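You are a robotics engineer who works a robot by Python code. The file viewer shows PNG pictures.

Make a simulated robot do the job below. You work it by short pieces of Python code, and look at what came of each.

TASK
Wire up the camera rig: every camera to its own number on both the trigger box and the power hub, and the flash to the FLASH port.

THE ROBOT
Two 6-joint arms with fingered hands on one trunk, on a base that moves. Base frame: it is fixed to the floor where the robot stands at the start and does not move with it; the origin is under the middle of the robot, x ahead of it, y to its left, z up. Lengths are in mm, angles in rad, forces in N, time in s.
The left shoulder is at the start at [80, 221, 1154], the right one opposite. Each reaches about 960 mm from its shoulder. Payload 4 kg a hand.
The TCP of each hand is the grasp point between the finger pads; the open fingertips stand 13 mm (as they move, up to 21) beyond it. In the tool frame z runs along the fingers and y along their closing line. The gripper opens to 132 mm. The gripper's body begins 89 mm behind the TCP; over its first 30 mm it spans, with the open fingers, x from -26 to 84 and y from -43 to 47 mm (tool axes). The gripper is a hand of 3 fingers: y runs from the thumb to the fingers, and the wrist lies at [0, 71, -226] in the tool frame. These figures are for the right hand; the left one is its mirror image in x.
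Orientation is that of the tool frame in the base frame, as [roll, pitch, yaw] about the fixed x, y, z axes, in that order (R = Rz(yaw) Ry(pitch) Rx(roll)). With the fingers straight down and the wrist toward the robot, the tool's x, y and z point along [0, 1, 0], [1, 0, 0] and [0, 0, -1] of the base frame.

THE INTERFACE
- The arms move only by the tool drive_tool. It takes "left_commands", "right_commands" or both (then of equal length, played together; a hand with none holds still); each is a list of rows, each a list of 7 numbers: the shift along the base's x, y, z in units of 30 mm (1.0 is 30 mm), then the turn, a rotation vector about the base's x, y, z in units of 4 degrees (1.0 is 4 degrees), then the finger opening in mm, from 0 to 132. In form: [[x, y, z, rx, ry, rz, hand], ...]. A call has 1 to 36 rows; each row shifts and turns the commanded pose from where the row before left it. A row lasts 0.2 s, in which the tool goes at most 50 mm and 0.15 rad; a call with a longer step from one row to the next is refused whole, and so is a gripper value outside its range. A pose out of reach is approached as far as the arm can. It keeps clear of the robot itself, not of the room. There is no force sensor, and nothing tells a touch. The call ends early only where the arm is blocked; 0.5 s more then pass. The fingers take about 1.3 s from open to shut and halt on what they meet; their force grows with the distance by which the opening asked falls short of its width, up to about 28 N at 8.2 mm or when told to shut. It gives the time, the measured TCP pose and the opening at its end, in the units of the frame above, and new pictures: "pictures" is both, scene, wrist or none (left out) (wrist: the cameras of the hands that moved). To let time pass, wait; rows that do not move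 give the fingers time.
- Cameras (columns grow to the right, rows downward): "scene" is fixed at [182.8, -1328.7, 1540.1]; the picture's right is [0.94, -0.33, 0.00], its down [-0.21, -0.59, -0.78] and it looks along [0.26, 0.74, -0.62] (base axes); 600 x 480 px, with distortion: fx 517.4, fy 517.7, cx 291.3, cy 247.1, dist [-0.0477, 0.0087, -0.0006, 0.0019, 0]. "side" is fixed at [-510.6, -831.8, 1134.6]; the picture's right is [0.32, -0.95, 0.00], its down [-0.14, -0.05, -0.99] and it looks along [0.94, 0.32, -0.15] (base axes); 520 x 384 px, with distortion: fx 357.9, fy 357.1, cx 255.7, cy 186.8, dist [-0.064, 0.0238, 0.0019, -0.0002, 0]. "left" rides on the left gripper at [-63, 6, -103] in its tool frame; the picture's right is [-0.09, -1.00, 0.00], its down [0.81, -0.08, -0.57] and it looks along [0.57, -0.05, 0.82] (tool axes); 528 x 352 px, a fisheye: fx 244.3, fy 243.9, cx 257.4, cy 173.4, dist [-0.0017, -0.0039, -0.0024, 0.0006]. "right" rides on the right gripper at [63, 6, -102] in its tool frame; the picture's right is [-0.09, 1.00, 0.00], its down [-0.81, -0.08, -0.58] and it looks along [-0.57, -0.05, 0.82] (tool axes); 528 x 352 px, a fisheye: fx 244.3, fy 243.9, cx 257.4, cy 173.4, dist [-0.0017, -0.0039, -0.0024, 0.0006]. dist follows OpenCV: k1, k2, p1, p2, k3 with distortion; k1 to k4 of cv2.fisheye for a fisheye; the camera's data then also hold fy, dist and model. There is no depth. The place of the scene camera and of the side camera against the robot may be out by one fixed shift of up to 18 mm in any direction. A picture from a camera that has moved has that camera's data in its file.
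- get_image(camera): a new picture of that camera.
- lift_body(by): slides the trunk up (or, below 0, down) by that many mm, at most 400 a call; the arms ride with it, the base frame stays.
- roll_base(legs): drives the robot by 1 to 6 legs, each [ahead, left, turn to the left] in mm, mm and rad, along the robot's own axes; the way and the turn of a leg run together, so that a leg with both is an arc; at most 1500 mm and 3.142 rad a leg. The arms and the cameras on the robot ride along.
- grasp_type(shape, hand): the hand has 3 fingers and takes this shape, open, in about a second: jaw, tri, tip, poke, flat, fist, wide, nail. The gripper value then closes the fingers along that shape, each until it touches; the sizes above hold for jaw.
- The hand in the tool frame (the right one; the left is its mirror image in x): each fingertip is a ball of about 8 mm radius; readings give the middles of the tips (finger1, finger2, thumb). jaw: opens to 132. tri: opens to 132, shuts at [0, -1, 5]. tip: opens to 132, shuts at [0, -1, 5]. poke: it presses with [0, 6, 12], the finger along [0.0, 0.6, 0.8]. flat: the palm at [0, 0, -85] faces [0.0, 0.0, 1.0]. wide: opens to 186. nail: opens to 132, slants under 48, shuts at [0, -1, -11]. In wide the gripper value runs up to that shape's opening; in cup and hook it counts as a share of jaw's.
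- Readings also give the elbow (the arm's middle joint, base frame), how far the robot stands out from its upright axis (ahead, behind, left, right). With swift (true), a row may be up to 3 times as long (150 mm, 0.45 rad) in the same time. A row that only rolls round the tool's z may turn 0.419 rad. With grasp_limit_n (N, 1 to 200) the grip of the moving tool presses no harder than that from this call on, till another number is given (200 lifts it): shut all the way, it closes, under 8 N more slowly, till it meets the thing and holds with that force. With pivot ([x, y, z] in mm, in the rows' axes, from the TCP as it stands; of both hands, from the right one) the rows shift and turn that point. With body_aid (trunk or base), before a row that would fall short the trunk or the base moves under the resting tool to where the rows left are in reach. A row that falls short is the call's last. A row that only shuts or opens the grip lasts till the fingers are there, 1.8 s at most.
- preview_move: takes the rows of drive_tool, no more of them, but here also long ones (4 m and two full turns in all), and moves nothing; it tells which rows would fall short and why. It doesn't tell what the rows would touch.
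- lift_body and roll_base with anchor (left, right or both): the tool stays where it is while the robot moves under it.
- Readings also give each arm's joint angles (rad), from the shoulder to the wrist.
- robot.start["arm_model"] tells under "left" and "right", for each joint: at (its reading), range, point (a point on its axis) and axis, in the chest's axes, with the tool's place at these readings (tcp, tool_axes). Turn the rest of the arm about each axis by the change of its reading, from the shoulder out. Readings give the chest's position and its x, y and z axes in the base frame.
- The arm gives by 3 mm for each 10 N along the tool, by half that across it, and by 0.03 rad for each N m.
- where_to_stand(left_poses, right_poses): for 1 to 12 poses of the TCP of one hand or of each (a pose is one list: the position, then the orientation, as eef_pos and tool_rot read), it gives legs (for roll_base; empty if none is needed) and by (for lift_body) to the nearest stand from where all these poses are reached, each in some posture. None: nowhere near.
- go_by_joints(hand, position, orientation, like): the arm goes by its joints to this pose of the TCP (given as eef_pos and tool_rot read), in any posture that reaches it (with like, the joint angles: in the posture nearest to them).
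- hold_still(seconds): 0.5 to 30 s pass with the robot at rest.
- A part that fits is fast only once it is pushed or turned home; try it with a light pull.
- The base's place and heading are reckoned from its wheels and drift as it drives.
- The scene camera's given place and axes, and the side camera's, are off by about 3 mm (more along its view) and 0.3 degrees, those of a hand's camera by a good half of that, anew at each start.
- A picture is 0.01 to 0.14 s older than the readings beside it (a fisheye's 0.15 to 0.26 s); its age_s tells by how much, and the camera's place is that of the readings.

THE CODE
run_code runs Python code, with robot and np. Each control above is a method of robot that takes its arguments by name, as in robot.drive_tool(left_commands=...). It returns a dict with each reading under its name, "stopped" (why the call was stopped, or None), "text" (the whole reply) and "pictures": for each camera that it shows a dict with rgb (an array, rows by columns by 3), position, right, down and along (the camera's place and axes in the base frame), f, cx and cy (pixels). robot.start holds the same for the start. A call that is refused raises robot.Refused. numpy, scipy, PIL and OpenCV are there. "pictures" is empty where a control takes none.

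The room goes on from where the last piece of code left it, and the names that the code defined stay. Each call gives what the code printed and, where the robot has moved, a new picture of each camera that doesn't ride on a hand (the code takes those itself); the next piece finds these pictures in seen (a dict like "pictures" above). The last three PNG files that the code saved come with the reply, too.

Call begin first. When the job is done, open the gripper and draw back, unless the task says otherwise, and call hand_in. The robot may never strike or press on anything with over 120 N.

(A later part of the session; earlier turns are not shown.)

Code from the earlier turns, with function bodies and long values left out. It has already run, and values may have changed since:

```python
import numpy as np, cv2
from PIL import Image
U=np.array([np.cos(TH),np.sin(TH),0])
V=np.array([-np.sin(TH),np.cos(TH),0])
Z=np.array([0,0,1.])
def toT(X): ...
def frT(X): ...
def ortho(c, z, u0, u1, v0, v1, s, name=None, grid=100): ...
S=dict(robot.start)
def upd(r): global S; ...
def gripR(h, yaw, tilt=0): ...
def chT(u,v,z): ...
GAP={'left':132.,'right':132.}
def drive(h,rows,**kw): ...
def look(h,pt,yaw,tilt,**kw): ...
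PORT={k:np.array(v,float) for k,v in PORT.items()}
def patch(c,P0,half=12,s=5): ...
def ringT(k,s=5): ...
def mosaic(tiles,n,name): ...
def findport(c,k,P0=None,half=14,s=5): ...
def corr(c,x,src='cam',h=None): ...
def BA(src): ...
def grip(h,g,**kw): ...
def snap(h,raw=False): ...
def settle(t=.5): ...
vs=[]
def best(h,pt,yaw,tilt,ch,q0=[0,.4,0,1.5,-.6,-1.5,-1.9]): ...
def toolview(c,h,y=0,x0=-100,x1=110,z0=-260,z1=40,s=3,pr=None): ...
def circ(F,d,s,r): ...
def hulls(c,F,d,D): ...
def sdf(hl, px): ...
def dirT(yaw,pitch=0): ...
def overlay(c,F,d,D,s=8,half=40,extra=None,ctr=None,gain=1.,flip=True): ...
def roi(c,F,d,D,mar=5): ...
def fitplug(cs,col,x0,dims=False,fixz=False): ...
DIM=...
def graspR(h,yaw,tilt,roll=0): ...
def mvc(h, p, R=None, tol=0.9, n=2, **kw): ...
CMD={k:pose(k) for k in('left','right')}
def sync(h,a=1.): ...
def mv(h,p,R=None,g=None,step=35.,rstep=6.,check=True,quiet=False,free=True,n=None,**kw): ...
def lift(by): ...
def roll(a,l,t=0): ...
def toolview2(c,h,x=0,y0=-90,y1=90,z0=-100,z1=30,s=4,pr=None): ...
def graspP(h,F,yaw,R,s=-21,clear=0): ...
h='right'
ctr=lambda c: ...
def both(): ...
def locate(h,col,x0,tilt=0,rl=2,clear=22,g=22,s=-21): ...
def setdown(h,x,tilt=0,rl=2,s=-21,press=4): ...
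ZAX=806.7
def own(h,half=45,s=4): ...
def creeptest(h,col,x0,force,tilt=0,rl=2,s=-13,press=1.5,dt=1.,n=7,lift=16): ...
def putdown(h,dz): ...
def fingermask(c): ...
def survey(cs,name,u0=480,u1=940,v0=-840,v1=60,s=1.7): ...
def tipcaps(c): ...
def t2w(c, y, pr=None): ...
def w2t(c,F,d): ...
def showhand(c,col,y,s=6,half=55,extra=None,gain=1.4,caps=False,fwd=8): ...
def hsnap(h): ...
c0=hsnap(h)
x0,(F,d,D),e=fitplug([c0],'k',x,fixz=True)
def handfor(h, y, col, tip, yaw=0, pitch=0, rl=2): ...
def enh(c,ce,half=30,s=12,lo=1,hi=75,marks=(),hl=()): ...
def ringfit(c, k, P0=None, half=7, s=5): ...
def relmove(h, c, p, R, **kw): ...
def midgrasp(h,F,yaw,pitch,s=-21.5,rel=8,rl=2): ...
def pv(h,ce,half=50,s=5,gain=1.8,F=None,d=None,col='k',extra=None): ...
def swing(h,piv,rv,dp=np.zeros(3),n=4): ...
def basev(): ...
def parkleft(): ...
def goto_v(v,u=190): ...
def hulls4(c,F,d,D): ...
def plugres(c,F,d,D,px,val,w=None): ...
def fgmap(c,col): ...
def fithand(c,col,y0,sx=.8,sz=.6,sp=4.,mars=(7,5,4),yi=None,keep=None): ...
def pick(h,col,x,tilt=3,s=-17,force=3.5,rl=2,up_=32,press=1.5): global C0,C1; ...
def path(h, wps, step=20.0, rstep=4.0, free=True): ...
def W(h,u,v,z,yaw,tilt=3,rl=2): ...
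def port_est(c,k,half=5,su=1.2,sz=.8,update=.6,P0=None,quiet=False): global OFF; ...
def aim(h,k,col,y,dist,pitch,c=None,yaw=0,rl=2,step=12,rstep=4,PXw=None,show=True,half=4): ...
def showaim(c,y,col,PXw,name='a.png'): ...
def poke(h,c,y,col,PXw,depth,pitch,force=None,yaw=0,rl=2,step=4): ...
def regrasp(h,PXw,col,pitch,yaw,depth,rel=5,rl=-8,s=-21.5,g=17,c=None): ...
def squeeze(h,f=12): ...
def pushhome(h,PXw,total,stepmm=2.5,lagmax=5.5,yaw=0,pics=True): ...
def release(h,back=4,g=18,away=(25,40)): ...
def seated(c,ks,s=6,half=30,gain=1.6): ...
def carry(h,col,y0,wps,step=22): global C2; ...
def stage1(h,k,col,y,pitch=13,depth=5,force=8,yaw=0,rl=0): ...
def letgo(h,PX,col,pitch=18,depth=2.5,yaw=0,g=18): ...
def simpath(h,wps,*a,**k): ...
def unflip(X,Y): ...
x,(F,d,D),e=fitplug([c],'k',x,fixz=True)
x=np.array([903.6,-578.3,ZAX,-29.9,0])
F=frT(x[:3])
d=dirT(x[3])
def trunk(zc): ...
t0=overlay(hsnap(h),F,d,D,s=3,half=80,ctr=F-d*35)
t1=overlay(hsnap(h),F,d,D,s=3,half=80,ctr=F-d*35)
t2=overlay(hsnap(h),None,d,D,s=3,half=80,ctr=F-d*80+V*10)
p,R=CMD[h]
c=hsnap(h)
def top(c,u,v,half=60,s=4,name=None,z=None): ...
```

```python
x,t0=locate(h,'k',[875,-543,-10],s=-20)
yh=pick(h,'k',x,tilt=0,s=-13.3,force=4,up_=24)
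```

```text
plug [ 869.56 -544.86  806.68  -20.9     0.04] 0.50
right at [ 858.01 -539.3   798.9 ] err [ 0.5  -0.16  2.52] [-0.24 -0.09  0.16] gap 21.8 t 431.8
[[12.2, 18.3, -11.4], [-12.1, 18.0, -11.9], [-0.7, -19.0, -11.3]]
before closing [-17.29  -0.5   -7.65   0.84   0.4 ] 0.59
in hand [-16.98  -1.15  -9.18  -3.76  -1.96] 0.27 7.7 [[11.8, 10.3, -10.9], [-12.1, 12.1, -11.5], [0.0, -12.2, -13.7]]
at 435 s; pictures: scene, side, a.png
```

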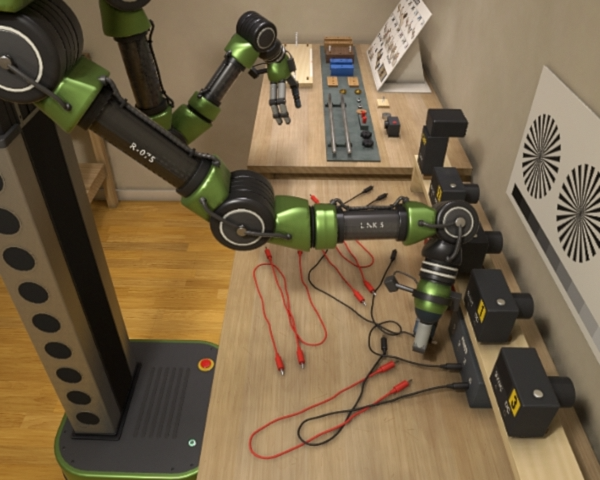

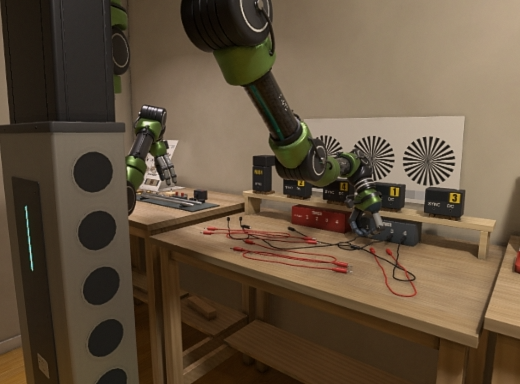

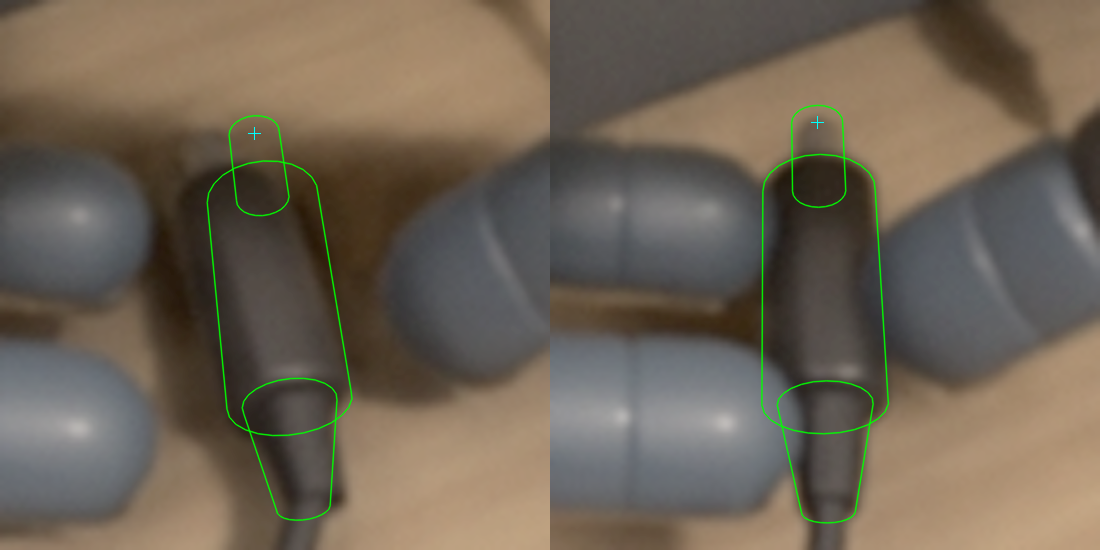

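```python
yh=np.array([-17.,-1.1,-8.2,-3.8,-.5])
c,PX=aim(h,'P2','k',yh,10,12,rl=0,step=15,rstep=6)
showaim(c,yh,'k',PX)
```

```text
port P2 [ 918.19 -561.61  825.09] score 0.79 shift [-0.3   0.   -0.21]
  tip to port: along 10.6, left 0.3, up -0.7 gap 7.7
at 437 s; pictures: scene, side, a.png
```

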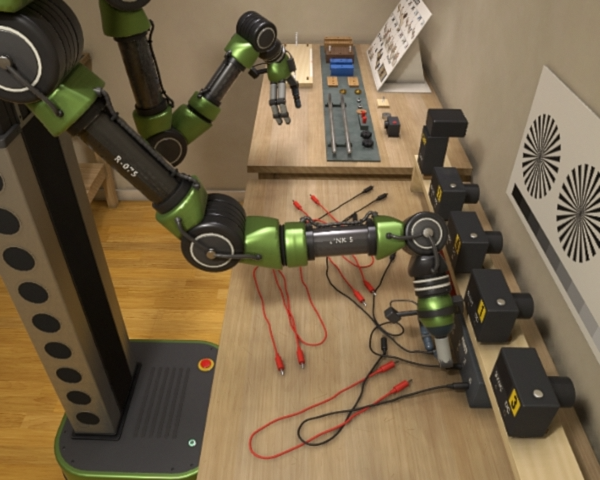

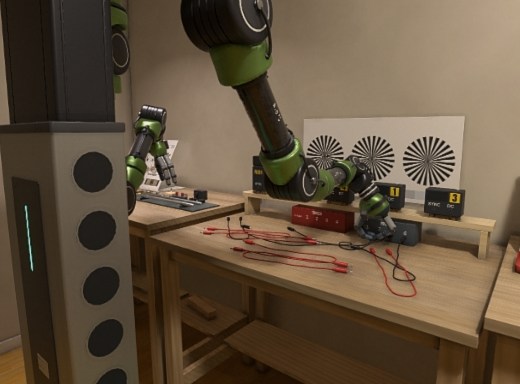

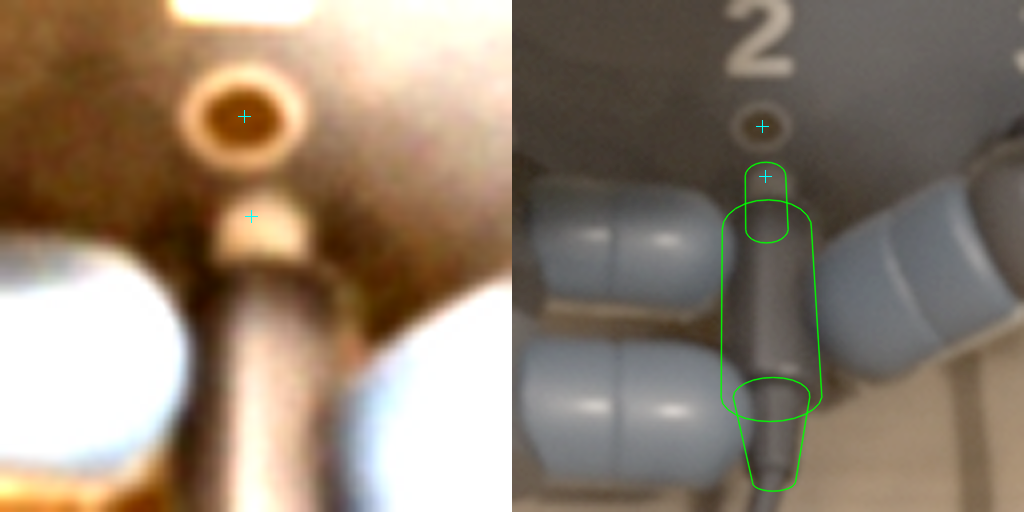

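```python
yh=np.array([-17.,-1.6,-8.4,-4.8,-.5])
c=poke(h,c,yh,'k',PX,4.5,12,rl=0)
t1=showhand(c,'k',yh,s=4,half=45,gain=1.7,extra=[PX],fwd=8)
c,t2=letgo(h,PX,'k')
mosaic([t1,t2],2,'a.png')
```

```text
right at [ 897.57 -561.28  812.  ] err [-1.48  0.06  0.38] [-0.05 -0.13 -0.23] gap 6.9 t 439.6
  model tip rel. port [ 4.06 -0.64  0.54] [[12.2, 11.2, -11.4], [-11.9, 10.4, -10.8], [-0.8, -13.1, -12.2]]
at 442 s; pictures: scene, side, a.png
```

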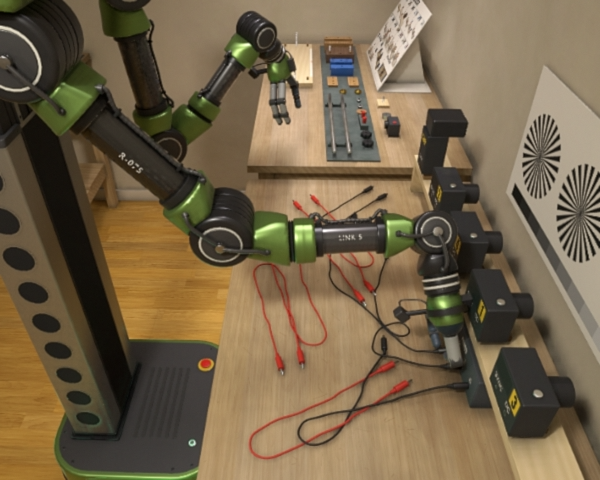

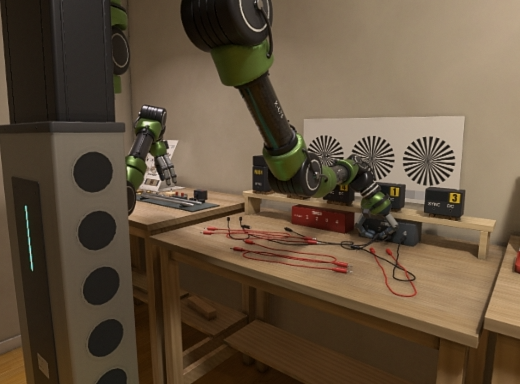

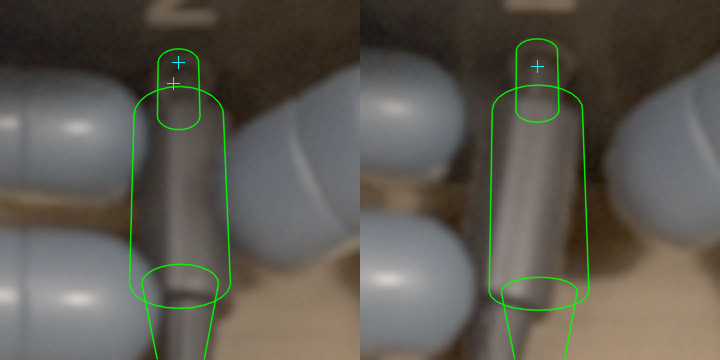

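```python
def hang(c,PX,col,pitch,yaw,depth=2.,s=5,half=60):
    d=dirT(yaw,pitch);F=PX-d*(DIM[col]['Lp']-depth)
    return overlay(c,F,d,DIM[col],s=s,half=half,gain=1.7,extra=[PX],ctr=PX-U*20-Z*5)
mosaic([hang(c,PX,'k',20,-7),hang(c,PX,'k',27,-7)],2,'a.png')
```

```text
at 442 s; pictures: a.png
```

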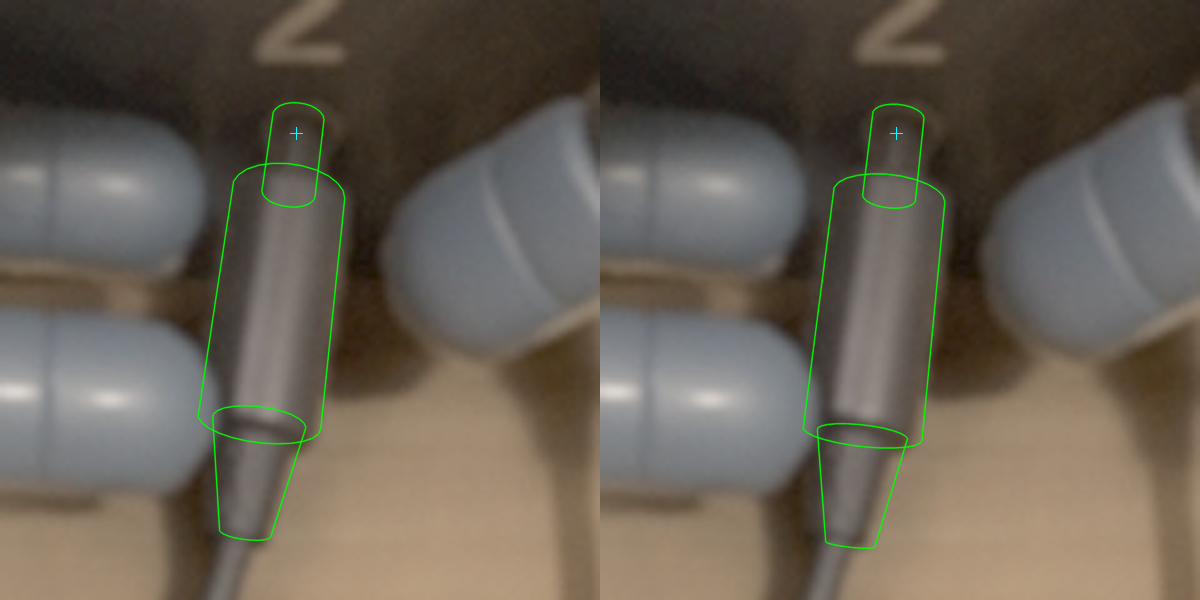

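```python
c,t0=regrasp(h,PX,'k',26.5,-8.5,2.,rel=3,rl=-3,s=-17.5,g=16,c=c)
Image.fromarray(t0).save('a.png')
```

```text
plug in tool [-18.2   -1.14  -8.3   -1.16   2.99]
at 447 s; pictures: scene, side, a.png
```

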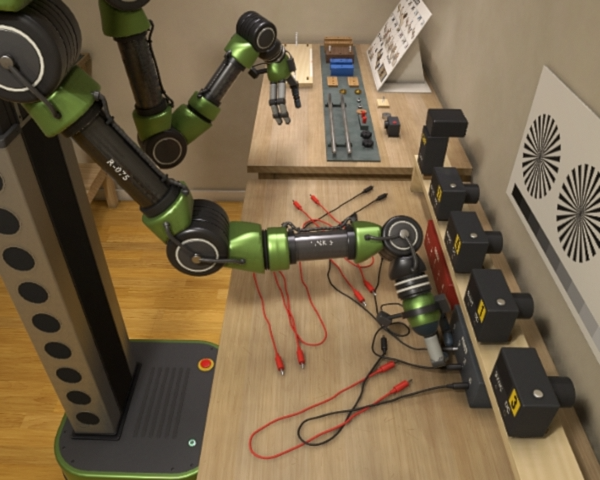

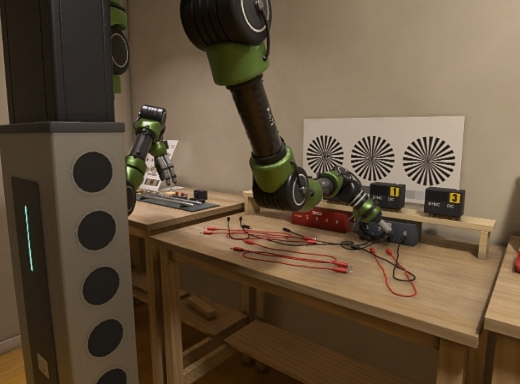

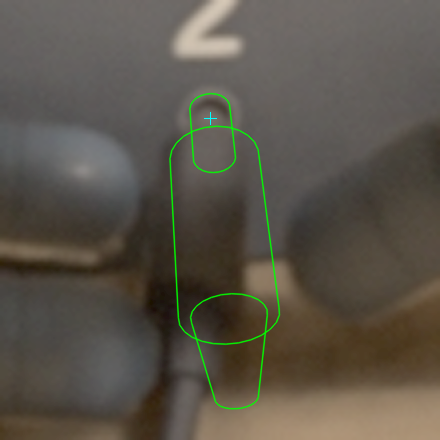

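```python
p,R=CMD[h];mv(h,p+dirT(-8.5,27)*3.5+V*1.5,R,step=4,free=False,quiet=True)
grip(h,0,grasp_limit_n=5);t0=pv(h,PX-U*18-Z*6,half=55,s=4)
swing(h,PX,V*20+Z*7,U*1.0,n=5);t1=pv(h,PX-U*18,half=55,s=4)
mosaic([t0,t1],2,'a.png')
```

```text
gap 8.3 [[12.0, 12.9, -11.4], [-12.2, 10.7, -10.5], [0.2, -13.2, -12.5]]
swing err [ 0.18 -0.07 -0.13] 7.1
  gap 7.1 [[11.3, 13.1, -10.0], [-12.2, 10.7, -10.5], [0.5, -13.1, -10.0]]
at 450 s; pictures: scene, side, a.png
```

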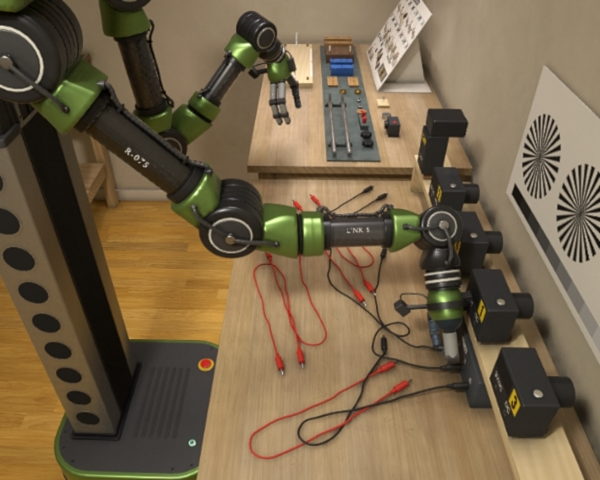

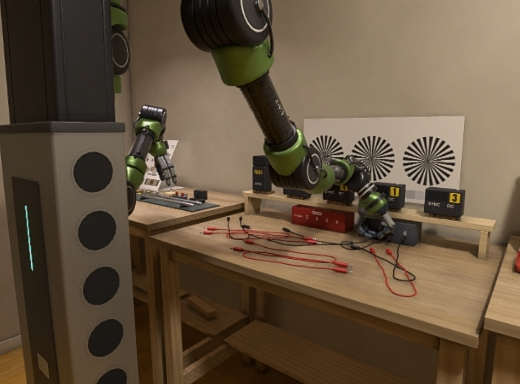

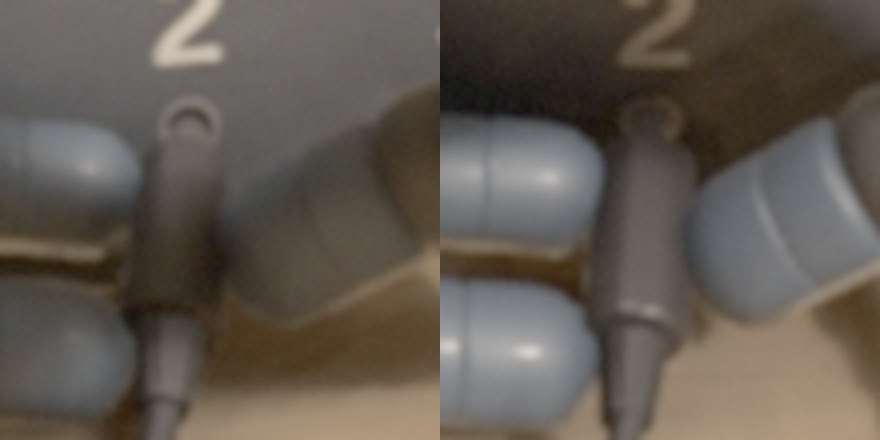

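```python
swing(h,PX,V*3+Z*6,U*1.0,n=2)
grip(h,0,grasp_limit_n=10)
tiles,lag=pushhome(h,PX,10,stepmm=2.5,lagmax=5.5)
mosaic(tiles,5,'a.png')
```

```text
swing err [-0.62 -1.5  -1.08] 7.1
  push 2.5 tcp-port -18.7 lag 1.7 gap 7.0
  push 5.0 tcp-port -17.7 lag 3.2 gap 7.0
  push 7.5 tcp-port -16.0 lag 4.0 gap 7.1
  push 10.0 tcp-port -14.9 lag 5.4 gap 7.1
at 455 s; pictures: scene, side, a.png
```

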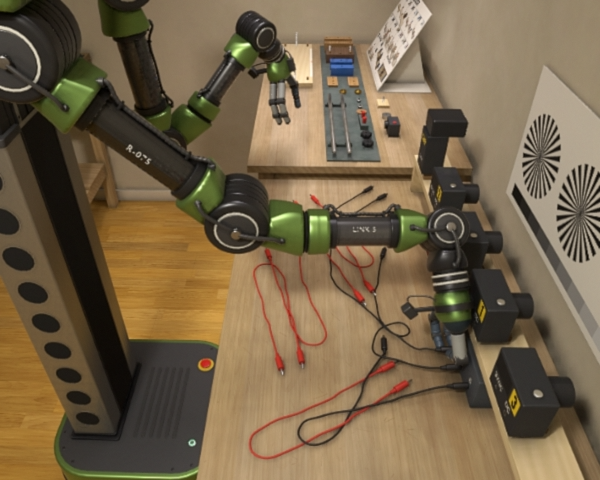

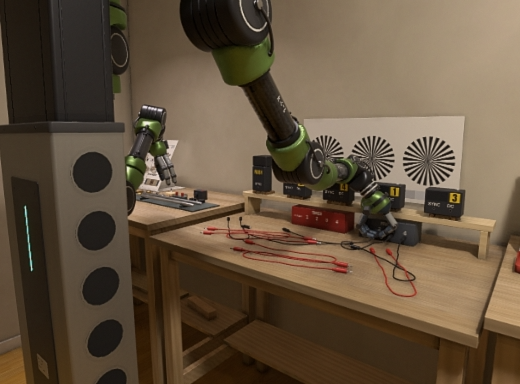

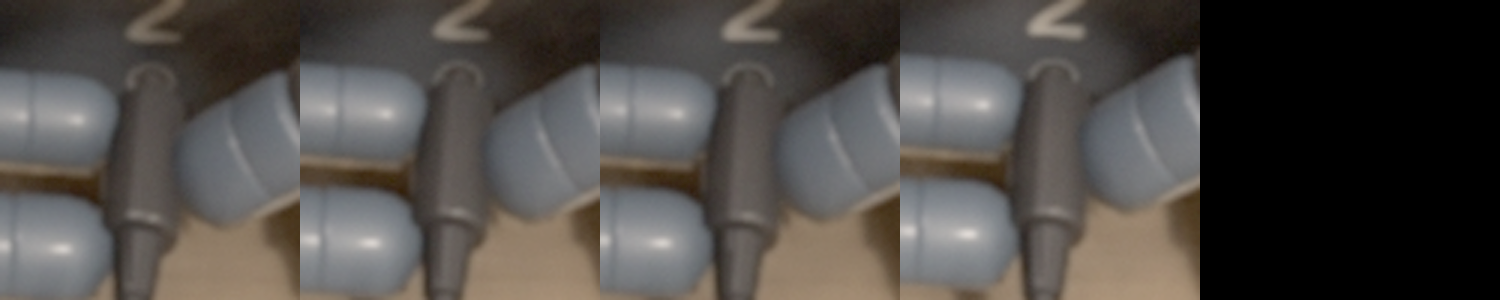

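```python
p,R=CMD[h];mv(h,p-U*4.5,R,step=3,free=False,quiet=True);grip(h,17,grasp_limit_n=200);settle()
c=hsnap(h)
mosaic([hang(c,PX,'k',8,-3,4.5),hang(c,PX,'k',16,-3,4.5)],2,'a.png')
```

```text
at 457 s; pictures: scene, side, a.png
```

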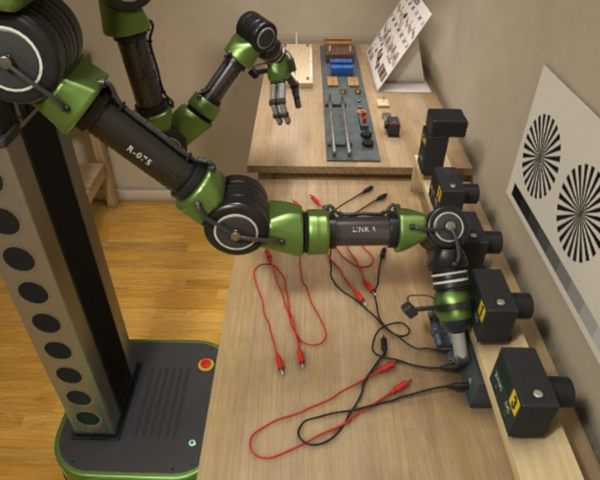

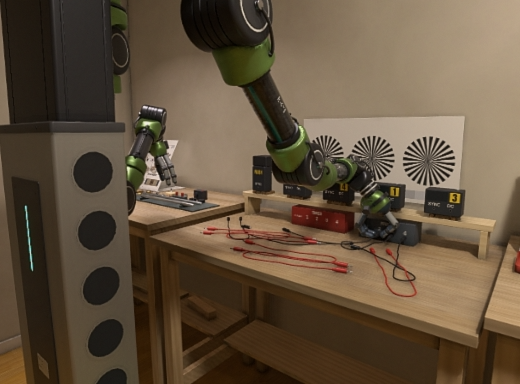

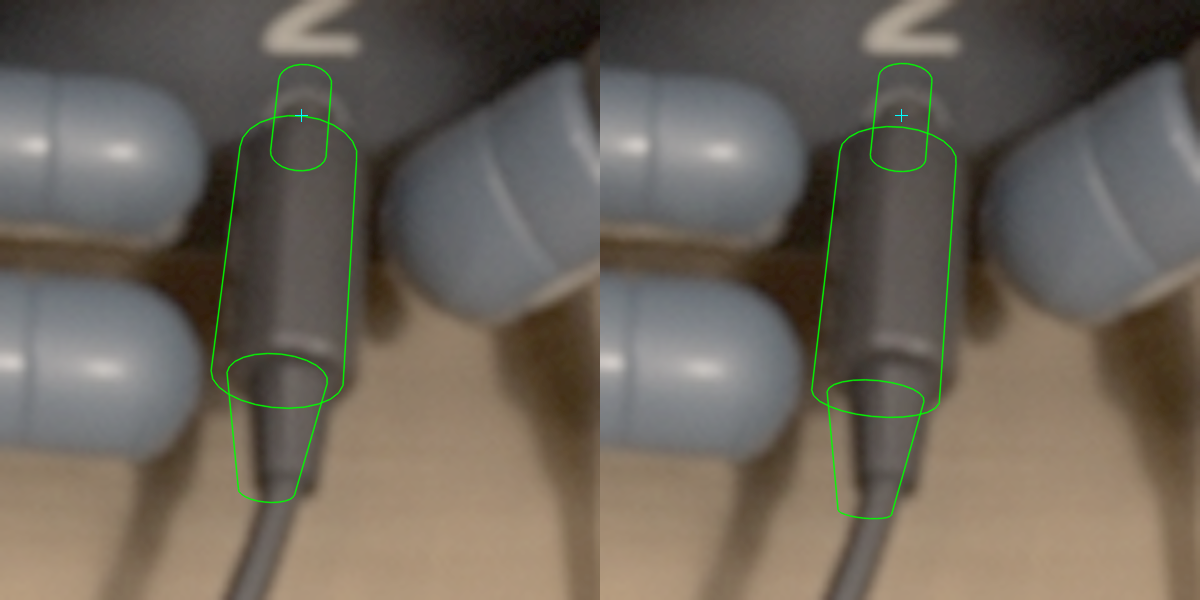

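```python
def finish(h,PX,col,pitch,yaw,depth,c,rel=8,rl=-5,s=-20.5,force=12,extra=6):
    c,t0=regrasp(h,PX,col,pitch,yaw,depth,rel=rel,rl=rl,s=s,g=17,c=c)
    squeeze(h,force);t1=pv(h,PX-U*16,half=55,s=4)
    swing(h,PX,V*pitch-Z*yaw,U*1.,n=max(1,int(abs(pitch)/4)+1))
    tiles,lag=pushhome(h,PX,DIM[col]['Lp']-depth+extra,stepmm=2.5,lagmax=6.)
    c=hsnap(h);t2=overlay(c,PX,U,DIM[col],s=4,half=55,gain=1.7)
    return c,[t0,t1,t2]
PX=PX-V*.6
c,tiles=finish(h,PX,'k',6,-1,4.5,c)
mosaic(tiles,3,'a.png')
```

```text
plug in tool [-19.35  -1.67  -8.63  -0.84   7.73]
  gap 7.4 [[12.7, 9.7, -10.5], [-12.2, 10.6, -10.5], [0.2, -13.1, -12.5]]
swing err [ 0.66  0.79 -1.29] 7.1
  push 2.5 tcp-port -22.0 lag 2.5 gap 7.1
  push 5.0 tcp-port -21.6 lag 4.6 gap 7.1
  push 7.5 tcp-port -18.3 lag 3.8 gap 7.1
  push 10.0 tcp-port -16.7 lag 4.7 gap 7.1
  push 12.5 tcp-port -15.9 lag 6.4 gap 7.2
at 466 s; pictures: scene, side, a.png
```

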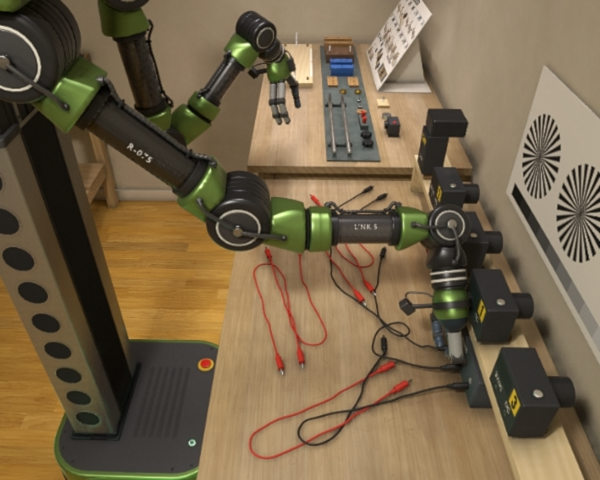

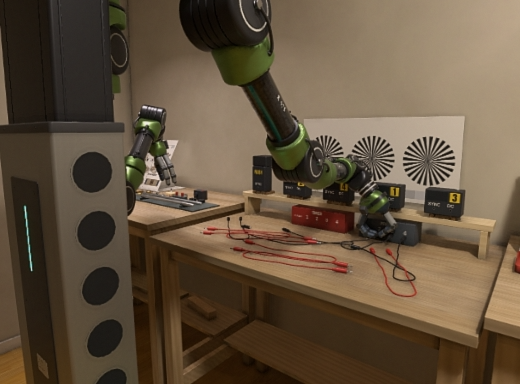

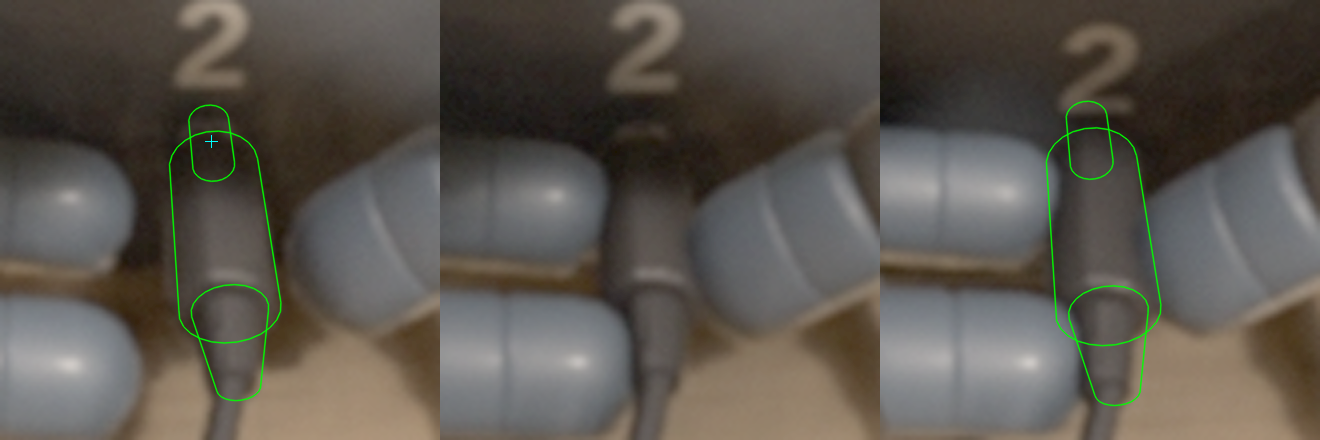

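```python
release(h,back=5)
mv(h,frT([850,-555,850]),graspR(h,-22,15,0),g=100,quiet=True);settle()
c=hsnap(h);port_est(c,'P1')
Image.fromarray(np.hstack(seated(c,['P2','P3'],s=7,half=35)+[overlay(c,None,U,DIM['k'],s=5,half=49,ctr=frT(PORT['P2']+[-15,-20,0]),gain=1.6)])).save('a.png')
mv(h,frT([790,-420,900]),graspR(h,20,5,0),g=132,quiet=True);lift(50);goto_v(-60)
SV=[]
for pt,yaw in[([740,-330,920],50),([700,-170,920],60),([780,-90,920],50)]:
    mv(h,frT(pt),graspR(h,yaw,0,0),quiet=True);SV.append(snap(h))
survey(SV,'b.png',520,930,-480,70,2.2);
```

```text
path end [ 879.18 -561.79  853.2 ] gap 17.8 t 469.5
port P1 [ 918.87 -522.1   825.57] score 0.84 shift [ 0.45 -0.82  0.27]
base None [189.2  -60.82] -0.02648062470963506
at 482 s; pictures: scene, side, a.png, b.png
```

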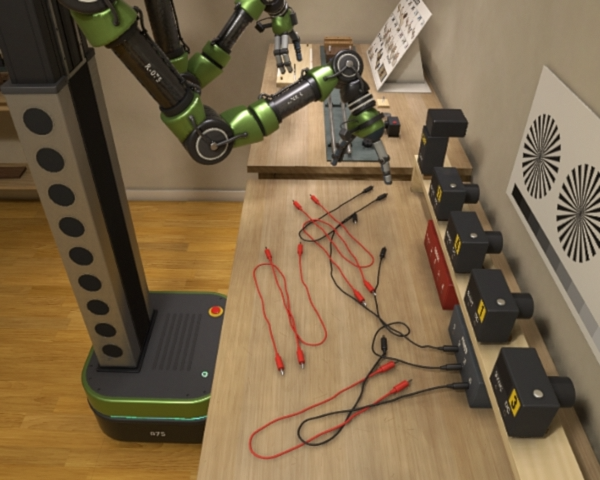

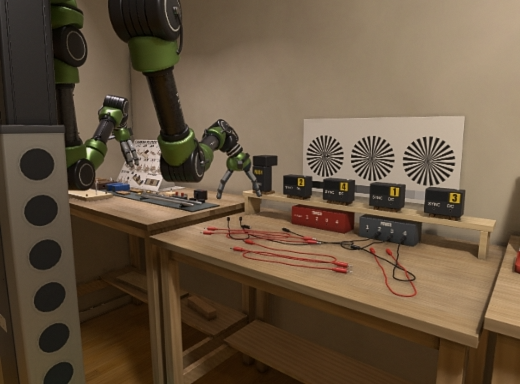

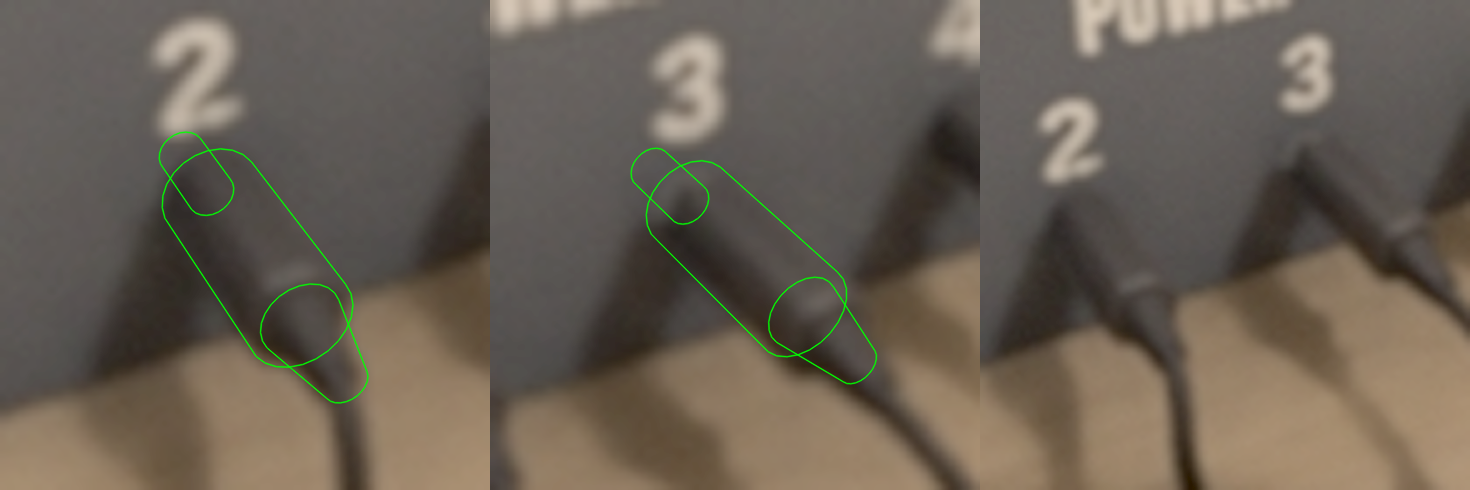

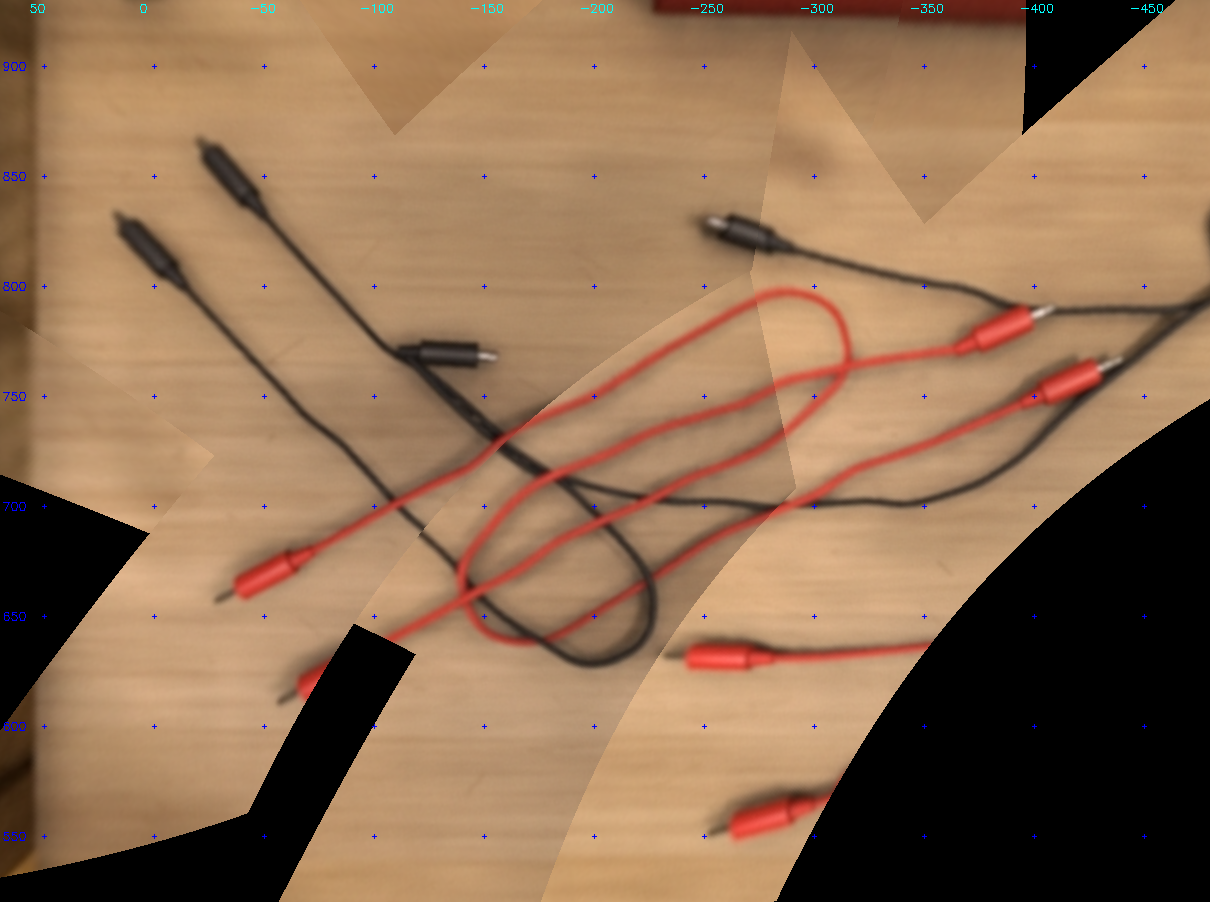

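```python
def scan(h,poses,us=(190,),zs=(1300,1350,1400,1450,1500),vs_=range(-700,201,100),top=6):
    out=[]
    for u in us:
        for zc in zs:
            for vb in vs_:
                ch=chT(u,vb,zc);m=9
                for pt,yaw,tilt in poses:
                    mm,q=best(h,pt,yaw,tilt,ch,[0,.6,0,1.2,-.6,-1.5,-1.6-np.radians(yaw)*(.7 if h=='right' else -.7)]);m=min(m,mm)
                    if m<0: break
                if m>0: out.append((round(m,2),u,vb,zc))
    return sorted(out)[::-1][:top]
print(scan('right',[([783,-388,798],-65,0),([783,-388,840],-65,0),([800,-400,850],-30,0),([900,-408,815],0,12)]))
print(scan('right',[([636,-572,798],-80,0),([636,-572,840],-80,0)],us=(190,100)))
print(scan('right',[([617,-80,798],118,0),([617,-80,840],118,0)]))
print(scan('right',[([632,-255,798],90,0),([555,-275,840],105,0)]))
```

```text
[(np.float64(0.03), 190, -100, 1450)]
[(np.float64(0.09), 190, 0, 1450), (np.float64(0.07), 190, -100, 1500), (np.float64(0.06), 100, -100, 1450), (np.float64(0.04), 190, 100, 1350), (np.float64(0.0), 100, -300, 1500)]
[(np.float64(0.56), 190, -400, 1400), (np.float64(0.53), 190, -300, 1500), (np.float64(0.49), 190, -400, 1350), (np.float64(0.45), 190, -300, 1450), (np.float64(0.44), 190, -400, 1300), (np.float64(0.39), 190, -300, 1400)]
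[(np.float64(0.75), 190, -400, 1500), (np.float64(0.74), 190, -500, 1400), (np.float64(0.71), 190, -500, 1450), (np.float64(0.67), 190, -400, 1450), (np.float64(0.62), 190, -500, 1350), (np.float64(0.6), 190, -400, 1400)]
at 482 s; pictures: none, as the robot has not moved
```

```python
def park(h):
    sg=1 if h=='left' else -1
    p=toT(CMD[h][0])
    if p[2]<890: mv(h,frT([min(p[0],850),p[1],900]),quiet=True)
    mv(h,frT([620,basev()+sg*400,990]),gripR(h,-sg*20,15),quiet=True)
park('right');goto_v(-510)
h='left';upd(robot.grasp_type(shape='nail',hand='left'));GAP['left']=132.
mv(h,frT([775,-340,870]),graspR(h,-75,0,2),quiet=True);settle()
c=hsnap(h);top(c,790,-380,80,5,'a.png');
for k in('T4','T3'): port_est(c,k,half=8,su=3)
```

```text
base None [ 192.93 -508.75] -0.1410721837357998
port T4 [ 921.09 -407.84  825.46] score 0.45 shift [2.06 3.01 0.16]
port T3 [ 919.55 -368.71  825.33] score 0.17 shift [0.41 2.78 0.03]
at 493 s; pictures: scene, side, a.png
```

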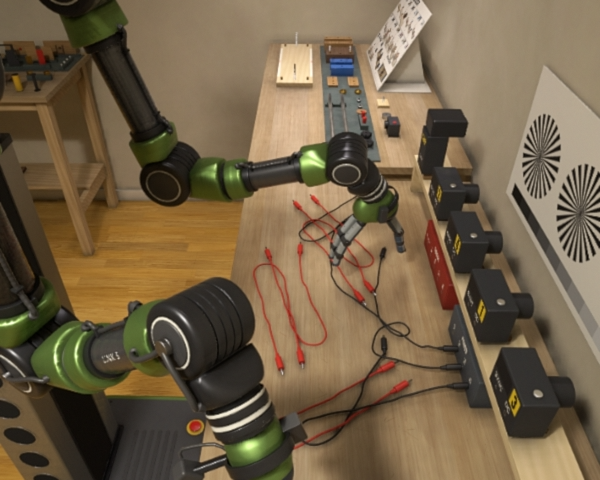

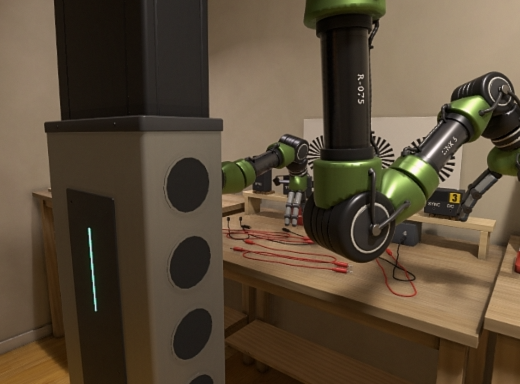

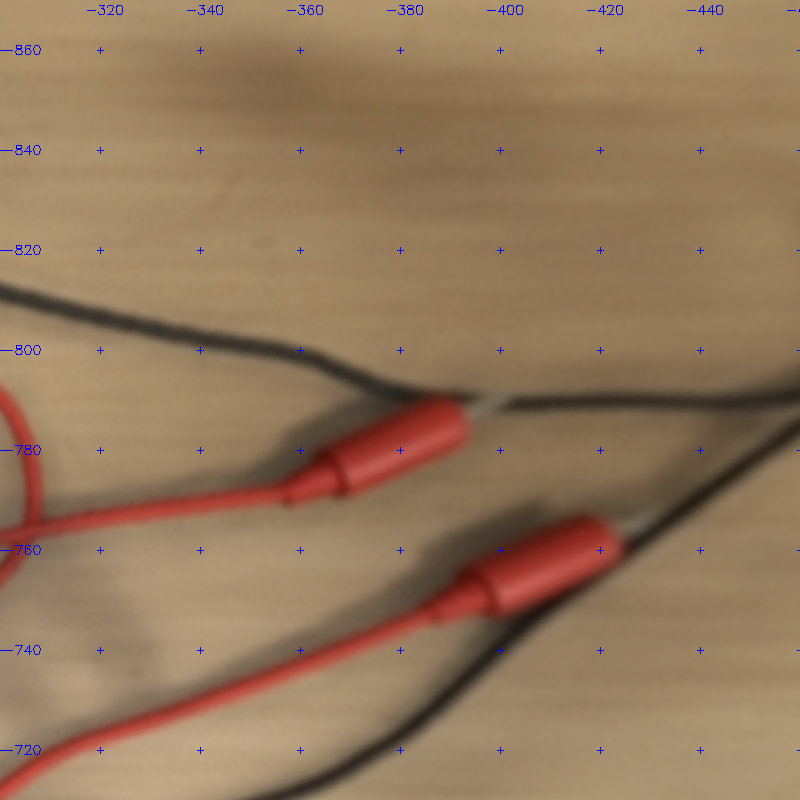

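```python
def cablepinch(h,u,v,yaw,force=8,g=16):
    R=graspR(h,yaw,0,1);F=frT([u,v,ZAX])
    mv(h,graspP(h,F,yaw,R,s=0,clear=15),R,g=g,grasp_limit_n=200,quiet=True)
    if S[h+'_finger_gap']>g+3: grip(h,g)
    mv(h,graspP(h,F,yaw,R,s=0,clear=0),R,step=6,free=False)
    grip(h,0,grasp_limit_n=force)
def own2(h,half=80,s=3):
    a=hsnap(h);return overlay(a,None,U,DIM['k'],s=s,half=half,ctr=a['tcp']-a['R'][:,2]*8+a['R'][:,0]*(-12 if h=='right' else 12),gain=1.2)
grip(h,30)
cablepinch(h,769,-342,-82);t0=own2(h)
p,R=CMD[h];mv(h,p+Z*12,R,step=4,free=False);t1=own2(h)
mosaic([t0,t1],2,'a.png')
```

```text
left at [ 768.16 -343.17  798.3 ] err [ 0.02 -1.05  0.11] [ 0.15 -0.26  0.21] gap 15.6 t 497.3
left at [ 767.06 -341.66  810.2 ] err [-1.08  0.46  0.01] [ 0.15 -0.26  0.1 ] gap 0.1 t 499.7
at 500 s; pictures: scene, side, a.png
```

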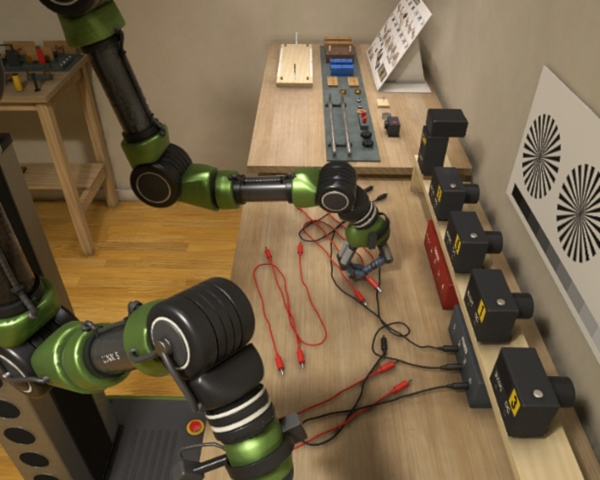

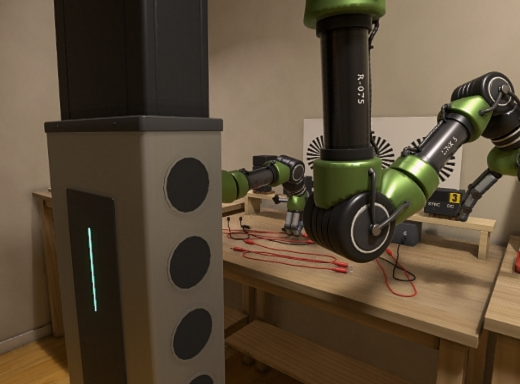

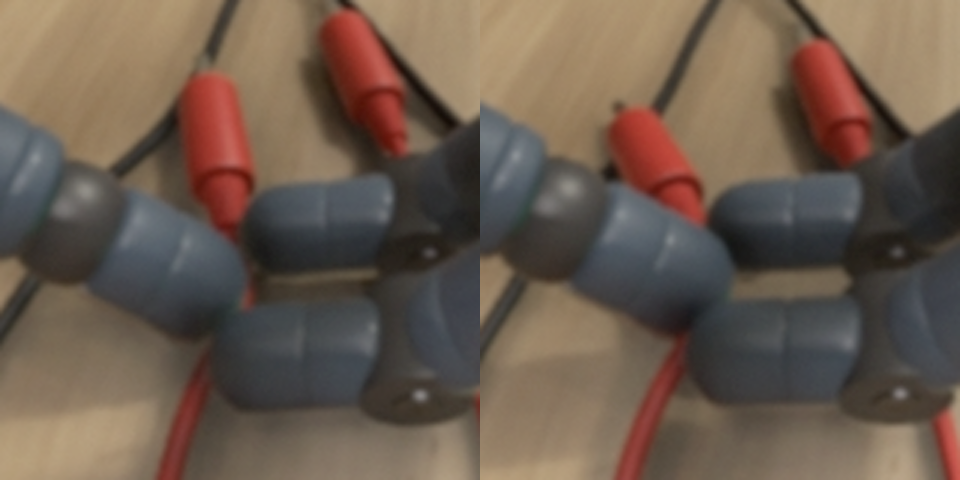

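```python
p,R=CMD[h]
path(h,[(p+Z*14,R),(frT([822,-385,824]),graspR(h,-30,0,1)),(frT([815,-385,801]),graspR(h,-30,0,1))],step=8,free=False)
t0=own2(h)
grip(h,24,grasp_limit_n=200);p,R=CMD[h];mv(h,p+Z*15,R,step=8,quiet=True)
mv(h,frT([835,-395,850]),graspR(h,-15,0,1),g=70,quiet=True);settle()
c=hsnap(h);Image.fromarray(np.hstack([t0,top(c,835,-395,60,4)])).save('a.png')
```

```text
path end [ 814.76 -386.44  802.  ] gap 0.1 t 505.5
at 509 s; pictures: scene, side, a.png
```

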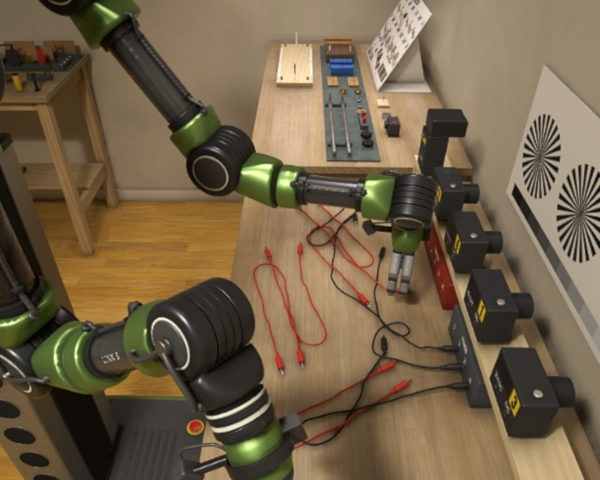

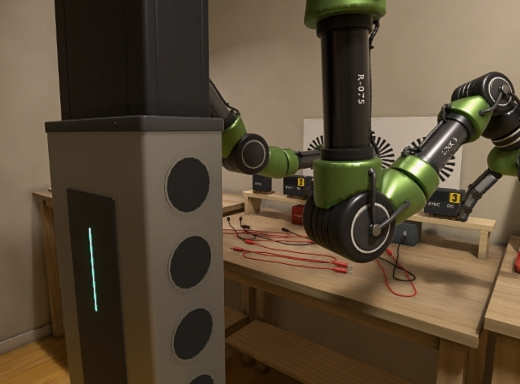

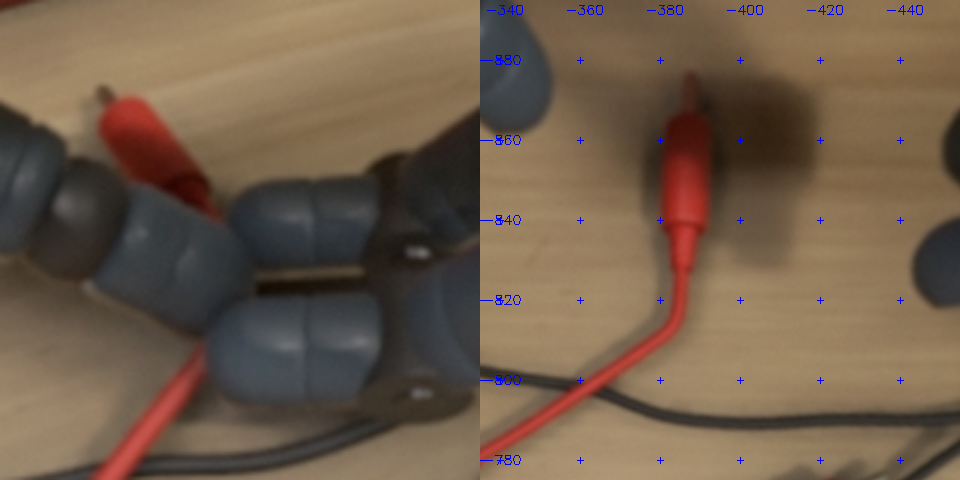

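```python
def fgmap(c,col):
    im=c['rgb'].astype(np.float32)
    if col=='r': return (im[...,0]-im[...,1])/(im[...,0]+im[...,1]+20)
    return (im[...,0]-im[...,2])/(im[...,0]+im[...,2]+25)
for nm,cs,col,xx in[('c0',[c0],'k',x0),('vs0',[vs[0]],'k',[758,-511,ZAX,62,0]),('vs1',[vs[1]],'k',[758,-511,ZAX,62,0]),('vs2',[vs[2]],'k',[722,-480,ZAX,69,0]),('C0',[C0],'k',[874,-544,ZAX,-10,0]),('r0',[vs[0]],'r',[795,-577,ZAX,34,0]),('r1',[vs[1]],'r',[795,-577,ZAX,34,0]),('now',[c],'r',[864,-387,ZAX,-2,0])]:
    xx=list(xx[:5]);xx[2]=ZAX;xx[4]=0
    r_=fitplug(cs,col,xx,dims=True,fixz=True);print(nm,r_[0],'%.2f'%r_[2])
```

```text
c0 [ 757.95 -469.86  806.7    63.     -0.01    4.24   24.46    3.37    1.96    9.03] 0.34
vs0 [ 757.89 -512.4   806.7    62.57   -0.02    4.07   23.18    2.87   -0.01   24.8 ] 0.24
vs1 [ 756.69 -513.17  806.71   62.15    0.      3.95   23.03    2.65   -0.02   23.22] 0.30
vs2 [ 722.47 -480.54  806.7    67.17   -0.04    3.84   24.73    2.81    1.42   11.06] 0.30
C0 [ 870.59 -542.34  806.69  -13.13    0.06    5.37   20.37    4.05   -0.02   20.35] 0.49
r0 [ 795.6  -578.26  806.7    34.12   -0.04    5.83   25.5     4.4     2.45   11.56] 0.18
r1 [ 794.93 -577.47  806.7    34.24   -0.02    5.71   25.44    4.33    2.5    11.35] 0.16
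now [ 862.64 -386.96  806.7    -2.65   -0.03    5.89   24.18    4.43    2.38   11.37] 0.19
at 509 s; pictures: none, as the robot has not moved
```

```python
def fgmap(c,col):
    im=c['rgb'].astype(np.float32)
    if col=='r': return (im[...,0]-im[...,1])/(im[...,0]+im[...,1]+20)
    return (im[...,0]-im[...,2]*.9)/np.sqrt(im[...,0]+im[...,2]+40)
DIM['r'].update(rb=5.8,Lb=25.2,r1=4.4,r2=2.45,Lr=11.3)
for nm,cs,col,xx in[('c0',[c0],'k',x0),('vs0',[vs[0]],'k',[758,-511,ZAX,62,0]),('vs2',[vs[2]],'k',[722,-480,ZAX,69,0]),('C0',[C0],'k',[874,-544,ZAX,-10,0])]:
    xx=list(xx[:5]);xx[2]=ZAX;xx[4]=0
    r_=fitplug(cs,col,xx,dims=True,fixz=True);print(nm,r_[0],'%.2f'%r_[2])
x,t0=locate(h,'r',[863,-387,-2.6],s=-20)
yh=pick(h,'r',x,tilt=0,s=-13.3,force=4.5,up_=24)
```

```text
c0 [ 758.19 -470.06  806.7    62.7    -0.06    5.36   24.94    4.14    2.13   10.03] 0.24
vs0 [ 758.09 -512.25  806.7    62.42   -0.02    5.24   24.51    4.08    2.06   10.59] 0.18
vs2 [ 721.97 -479.46  806.7    68.11   -0.15    5.39   25.08    4.07    2.12   11.4 ] 0.25
C0 [ 871.14 -542.36  806.7   -14.19   -0.02    5.94   20.77    4.29    2.46   11.66] 0.43
plug [ 864.26 -386.88  806.68   -2.35   -0.13] 0.29
left at [ 851.47 -387.17  798.7 ] err [0.54 0.21 2.32] [ 0.24 -0.24  0.03] gap 22.4 t 512.6
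[[-11.3, 18.7, -12.0], [11.9, 19.0, -10.7], [-0.1, -19.0, -12.8]]
before closing [12.15 -0.18 -7.72  0.1   0.53] 0.30
in hand [10.31  0.77 -7.49  2.51  5.61] 0.28 7.3 [[-11.3, 10.7, -10.7], [11.8, 12.3, -11.3], [-0.2, -11.8, -11.9]]
at 516 s; pictures: scene, side, a.png
```

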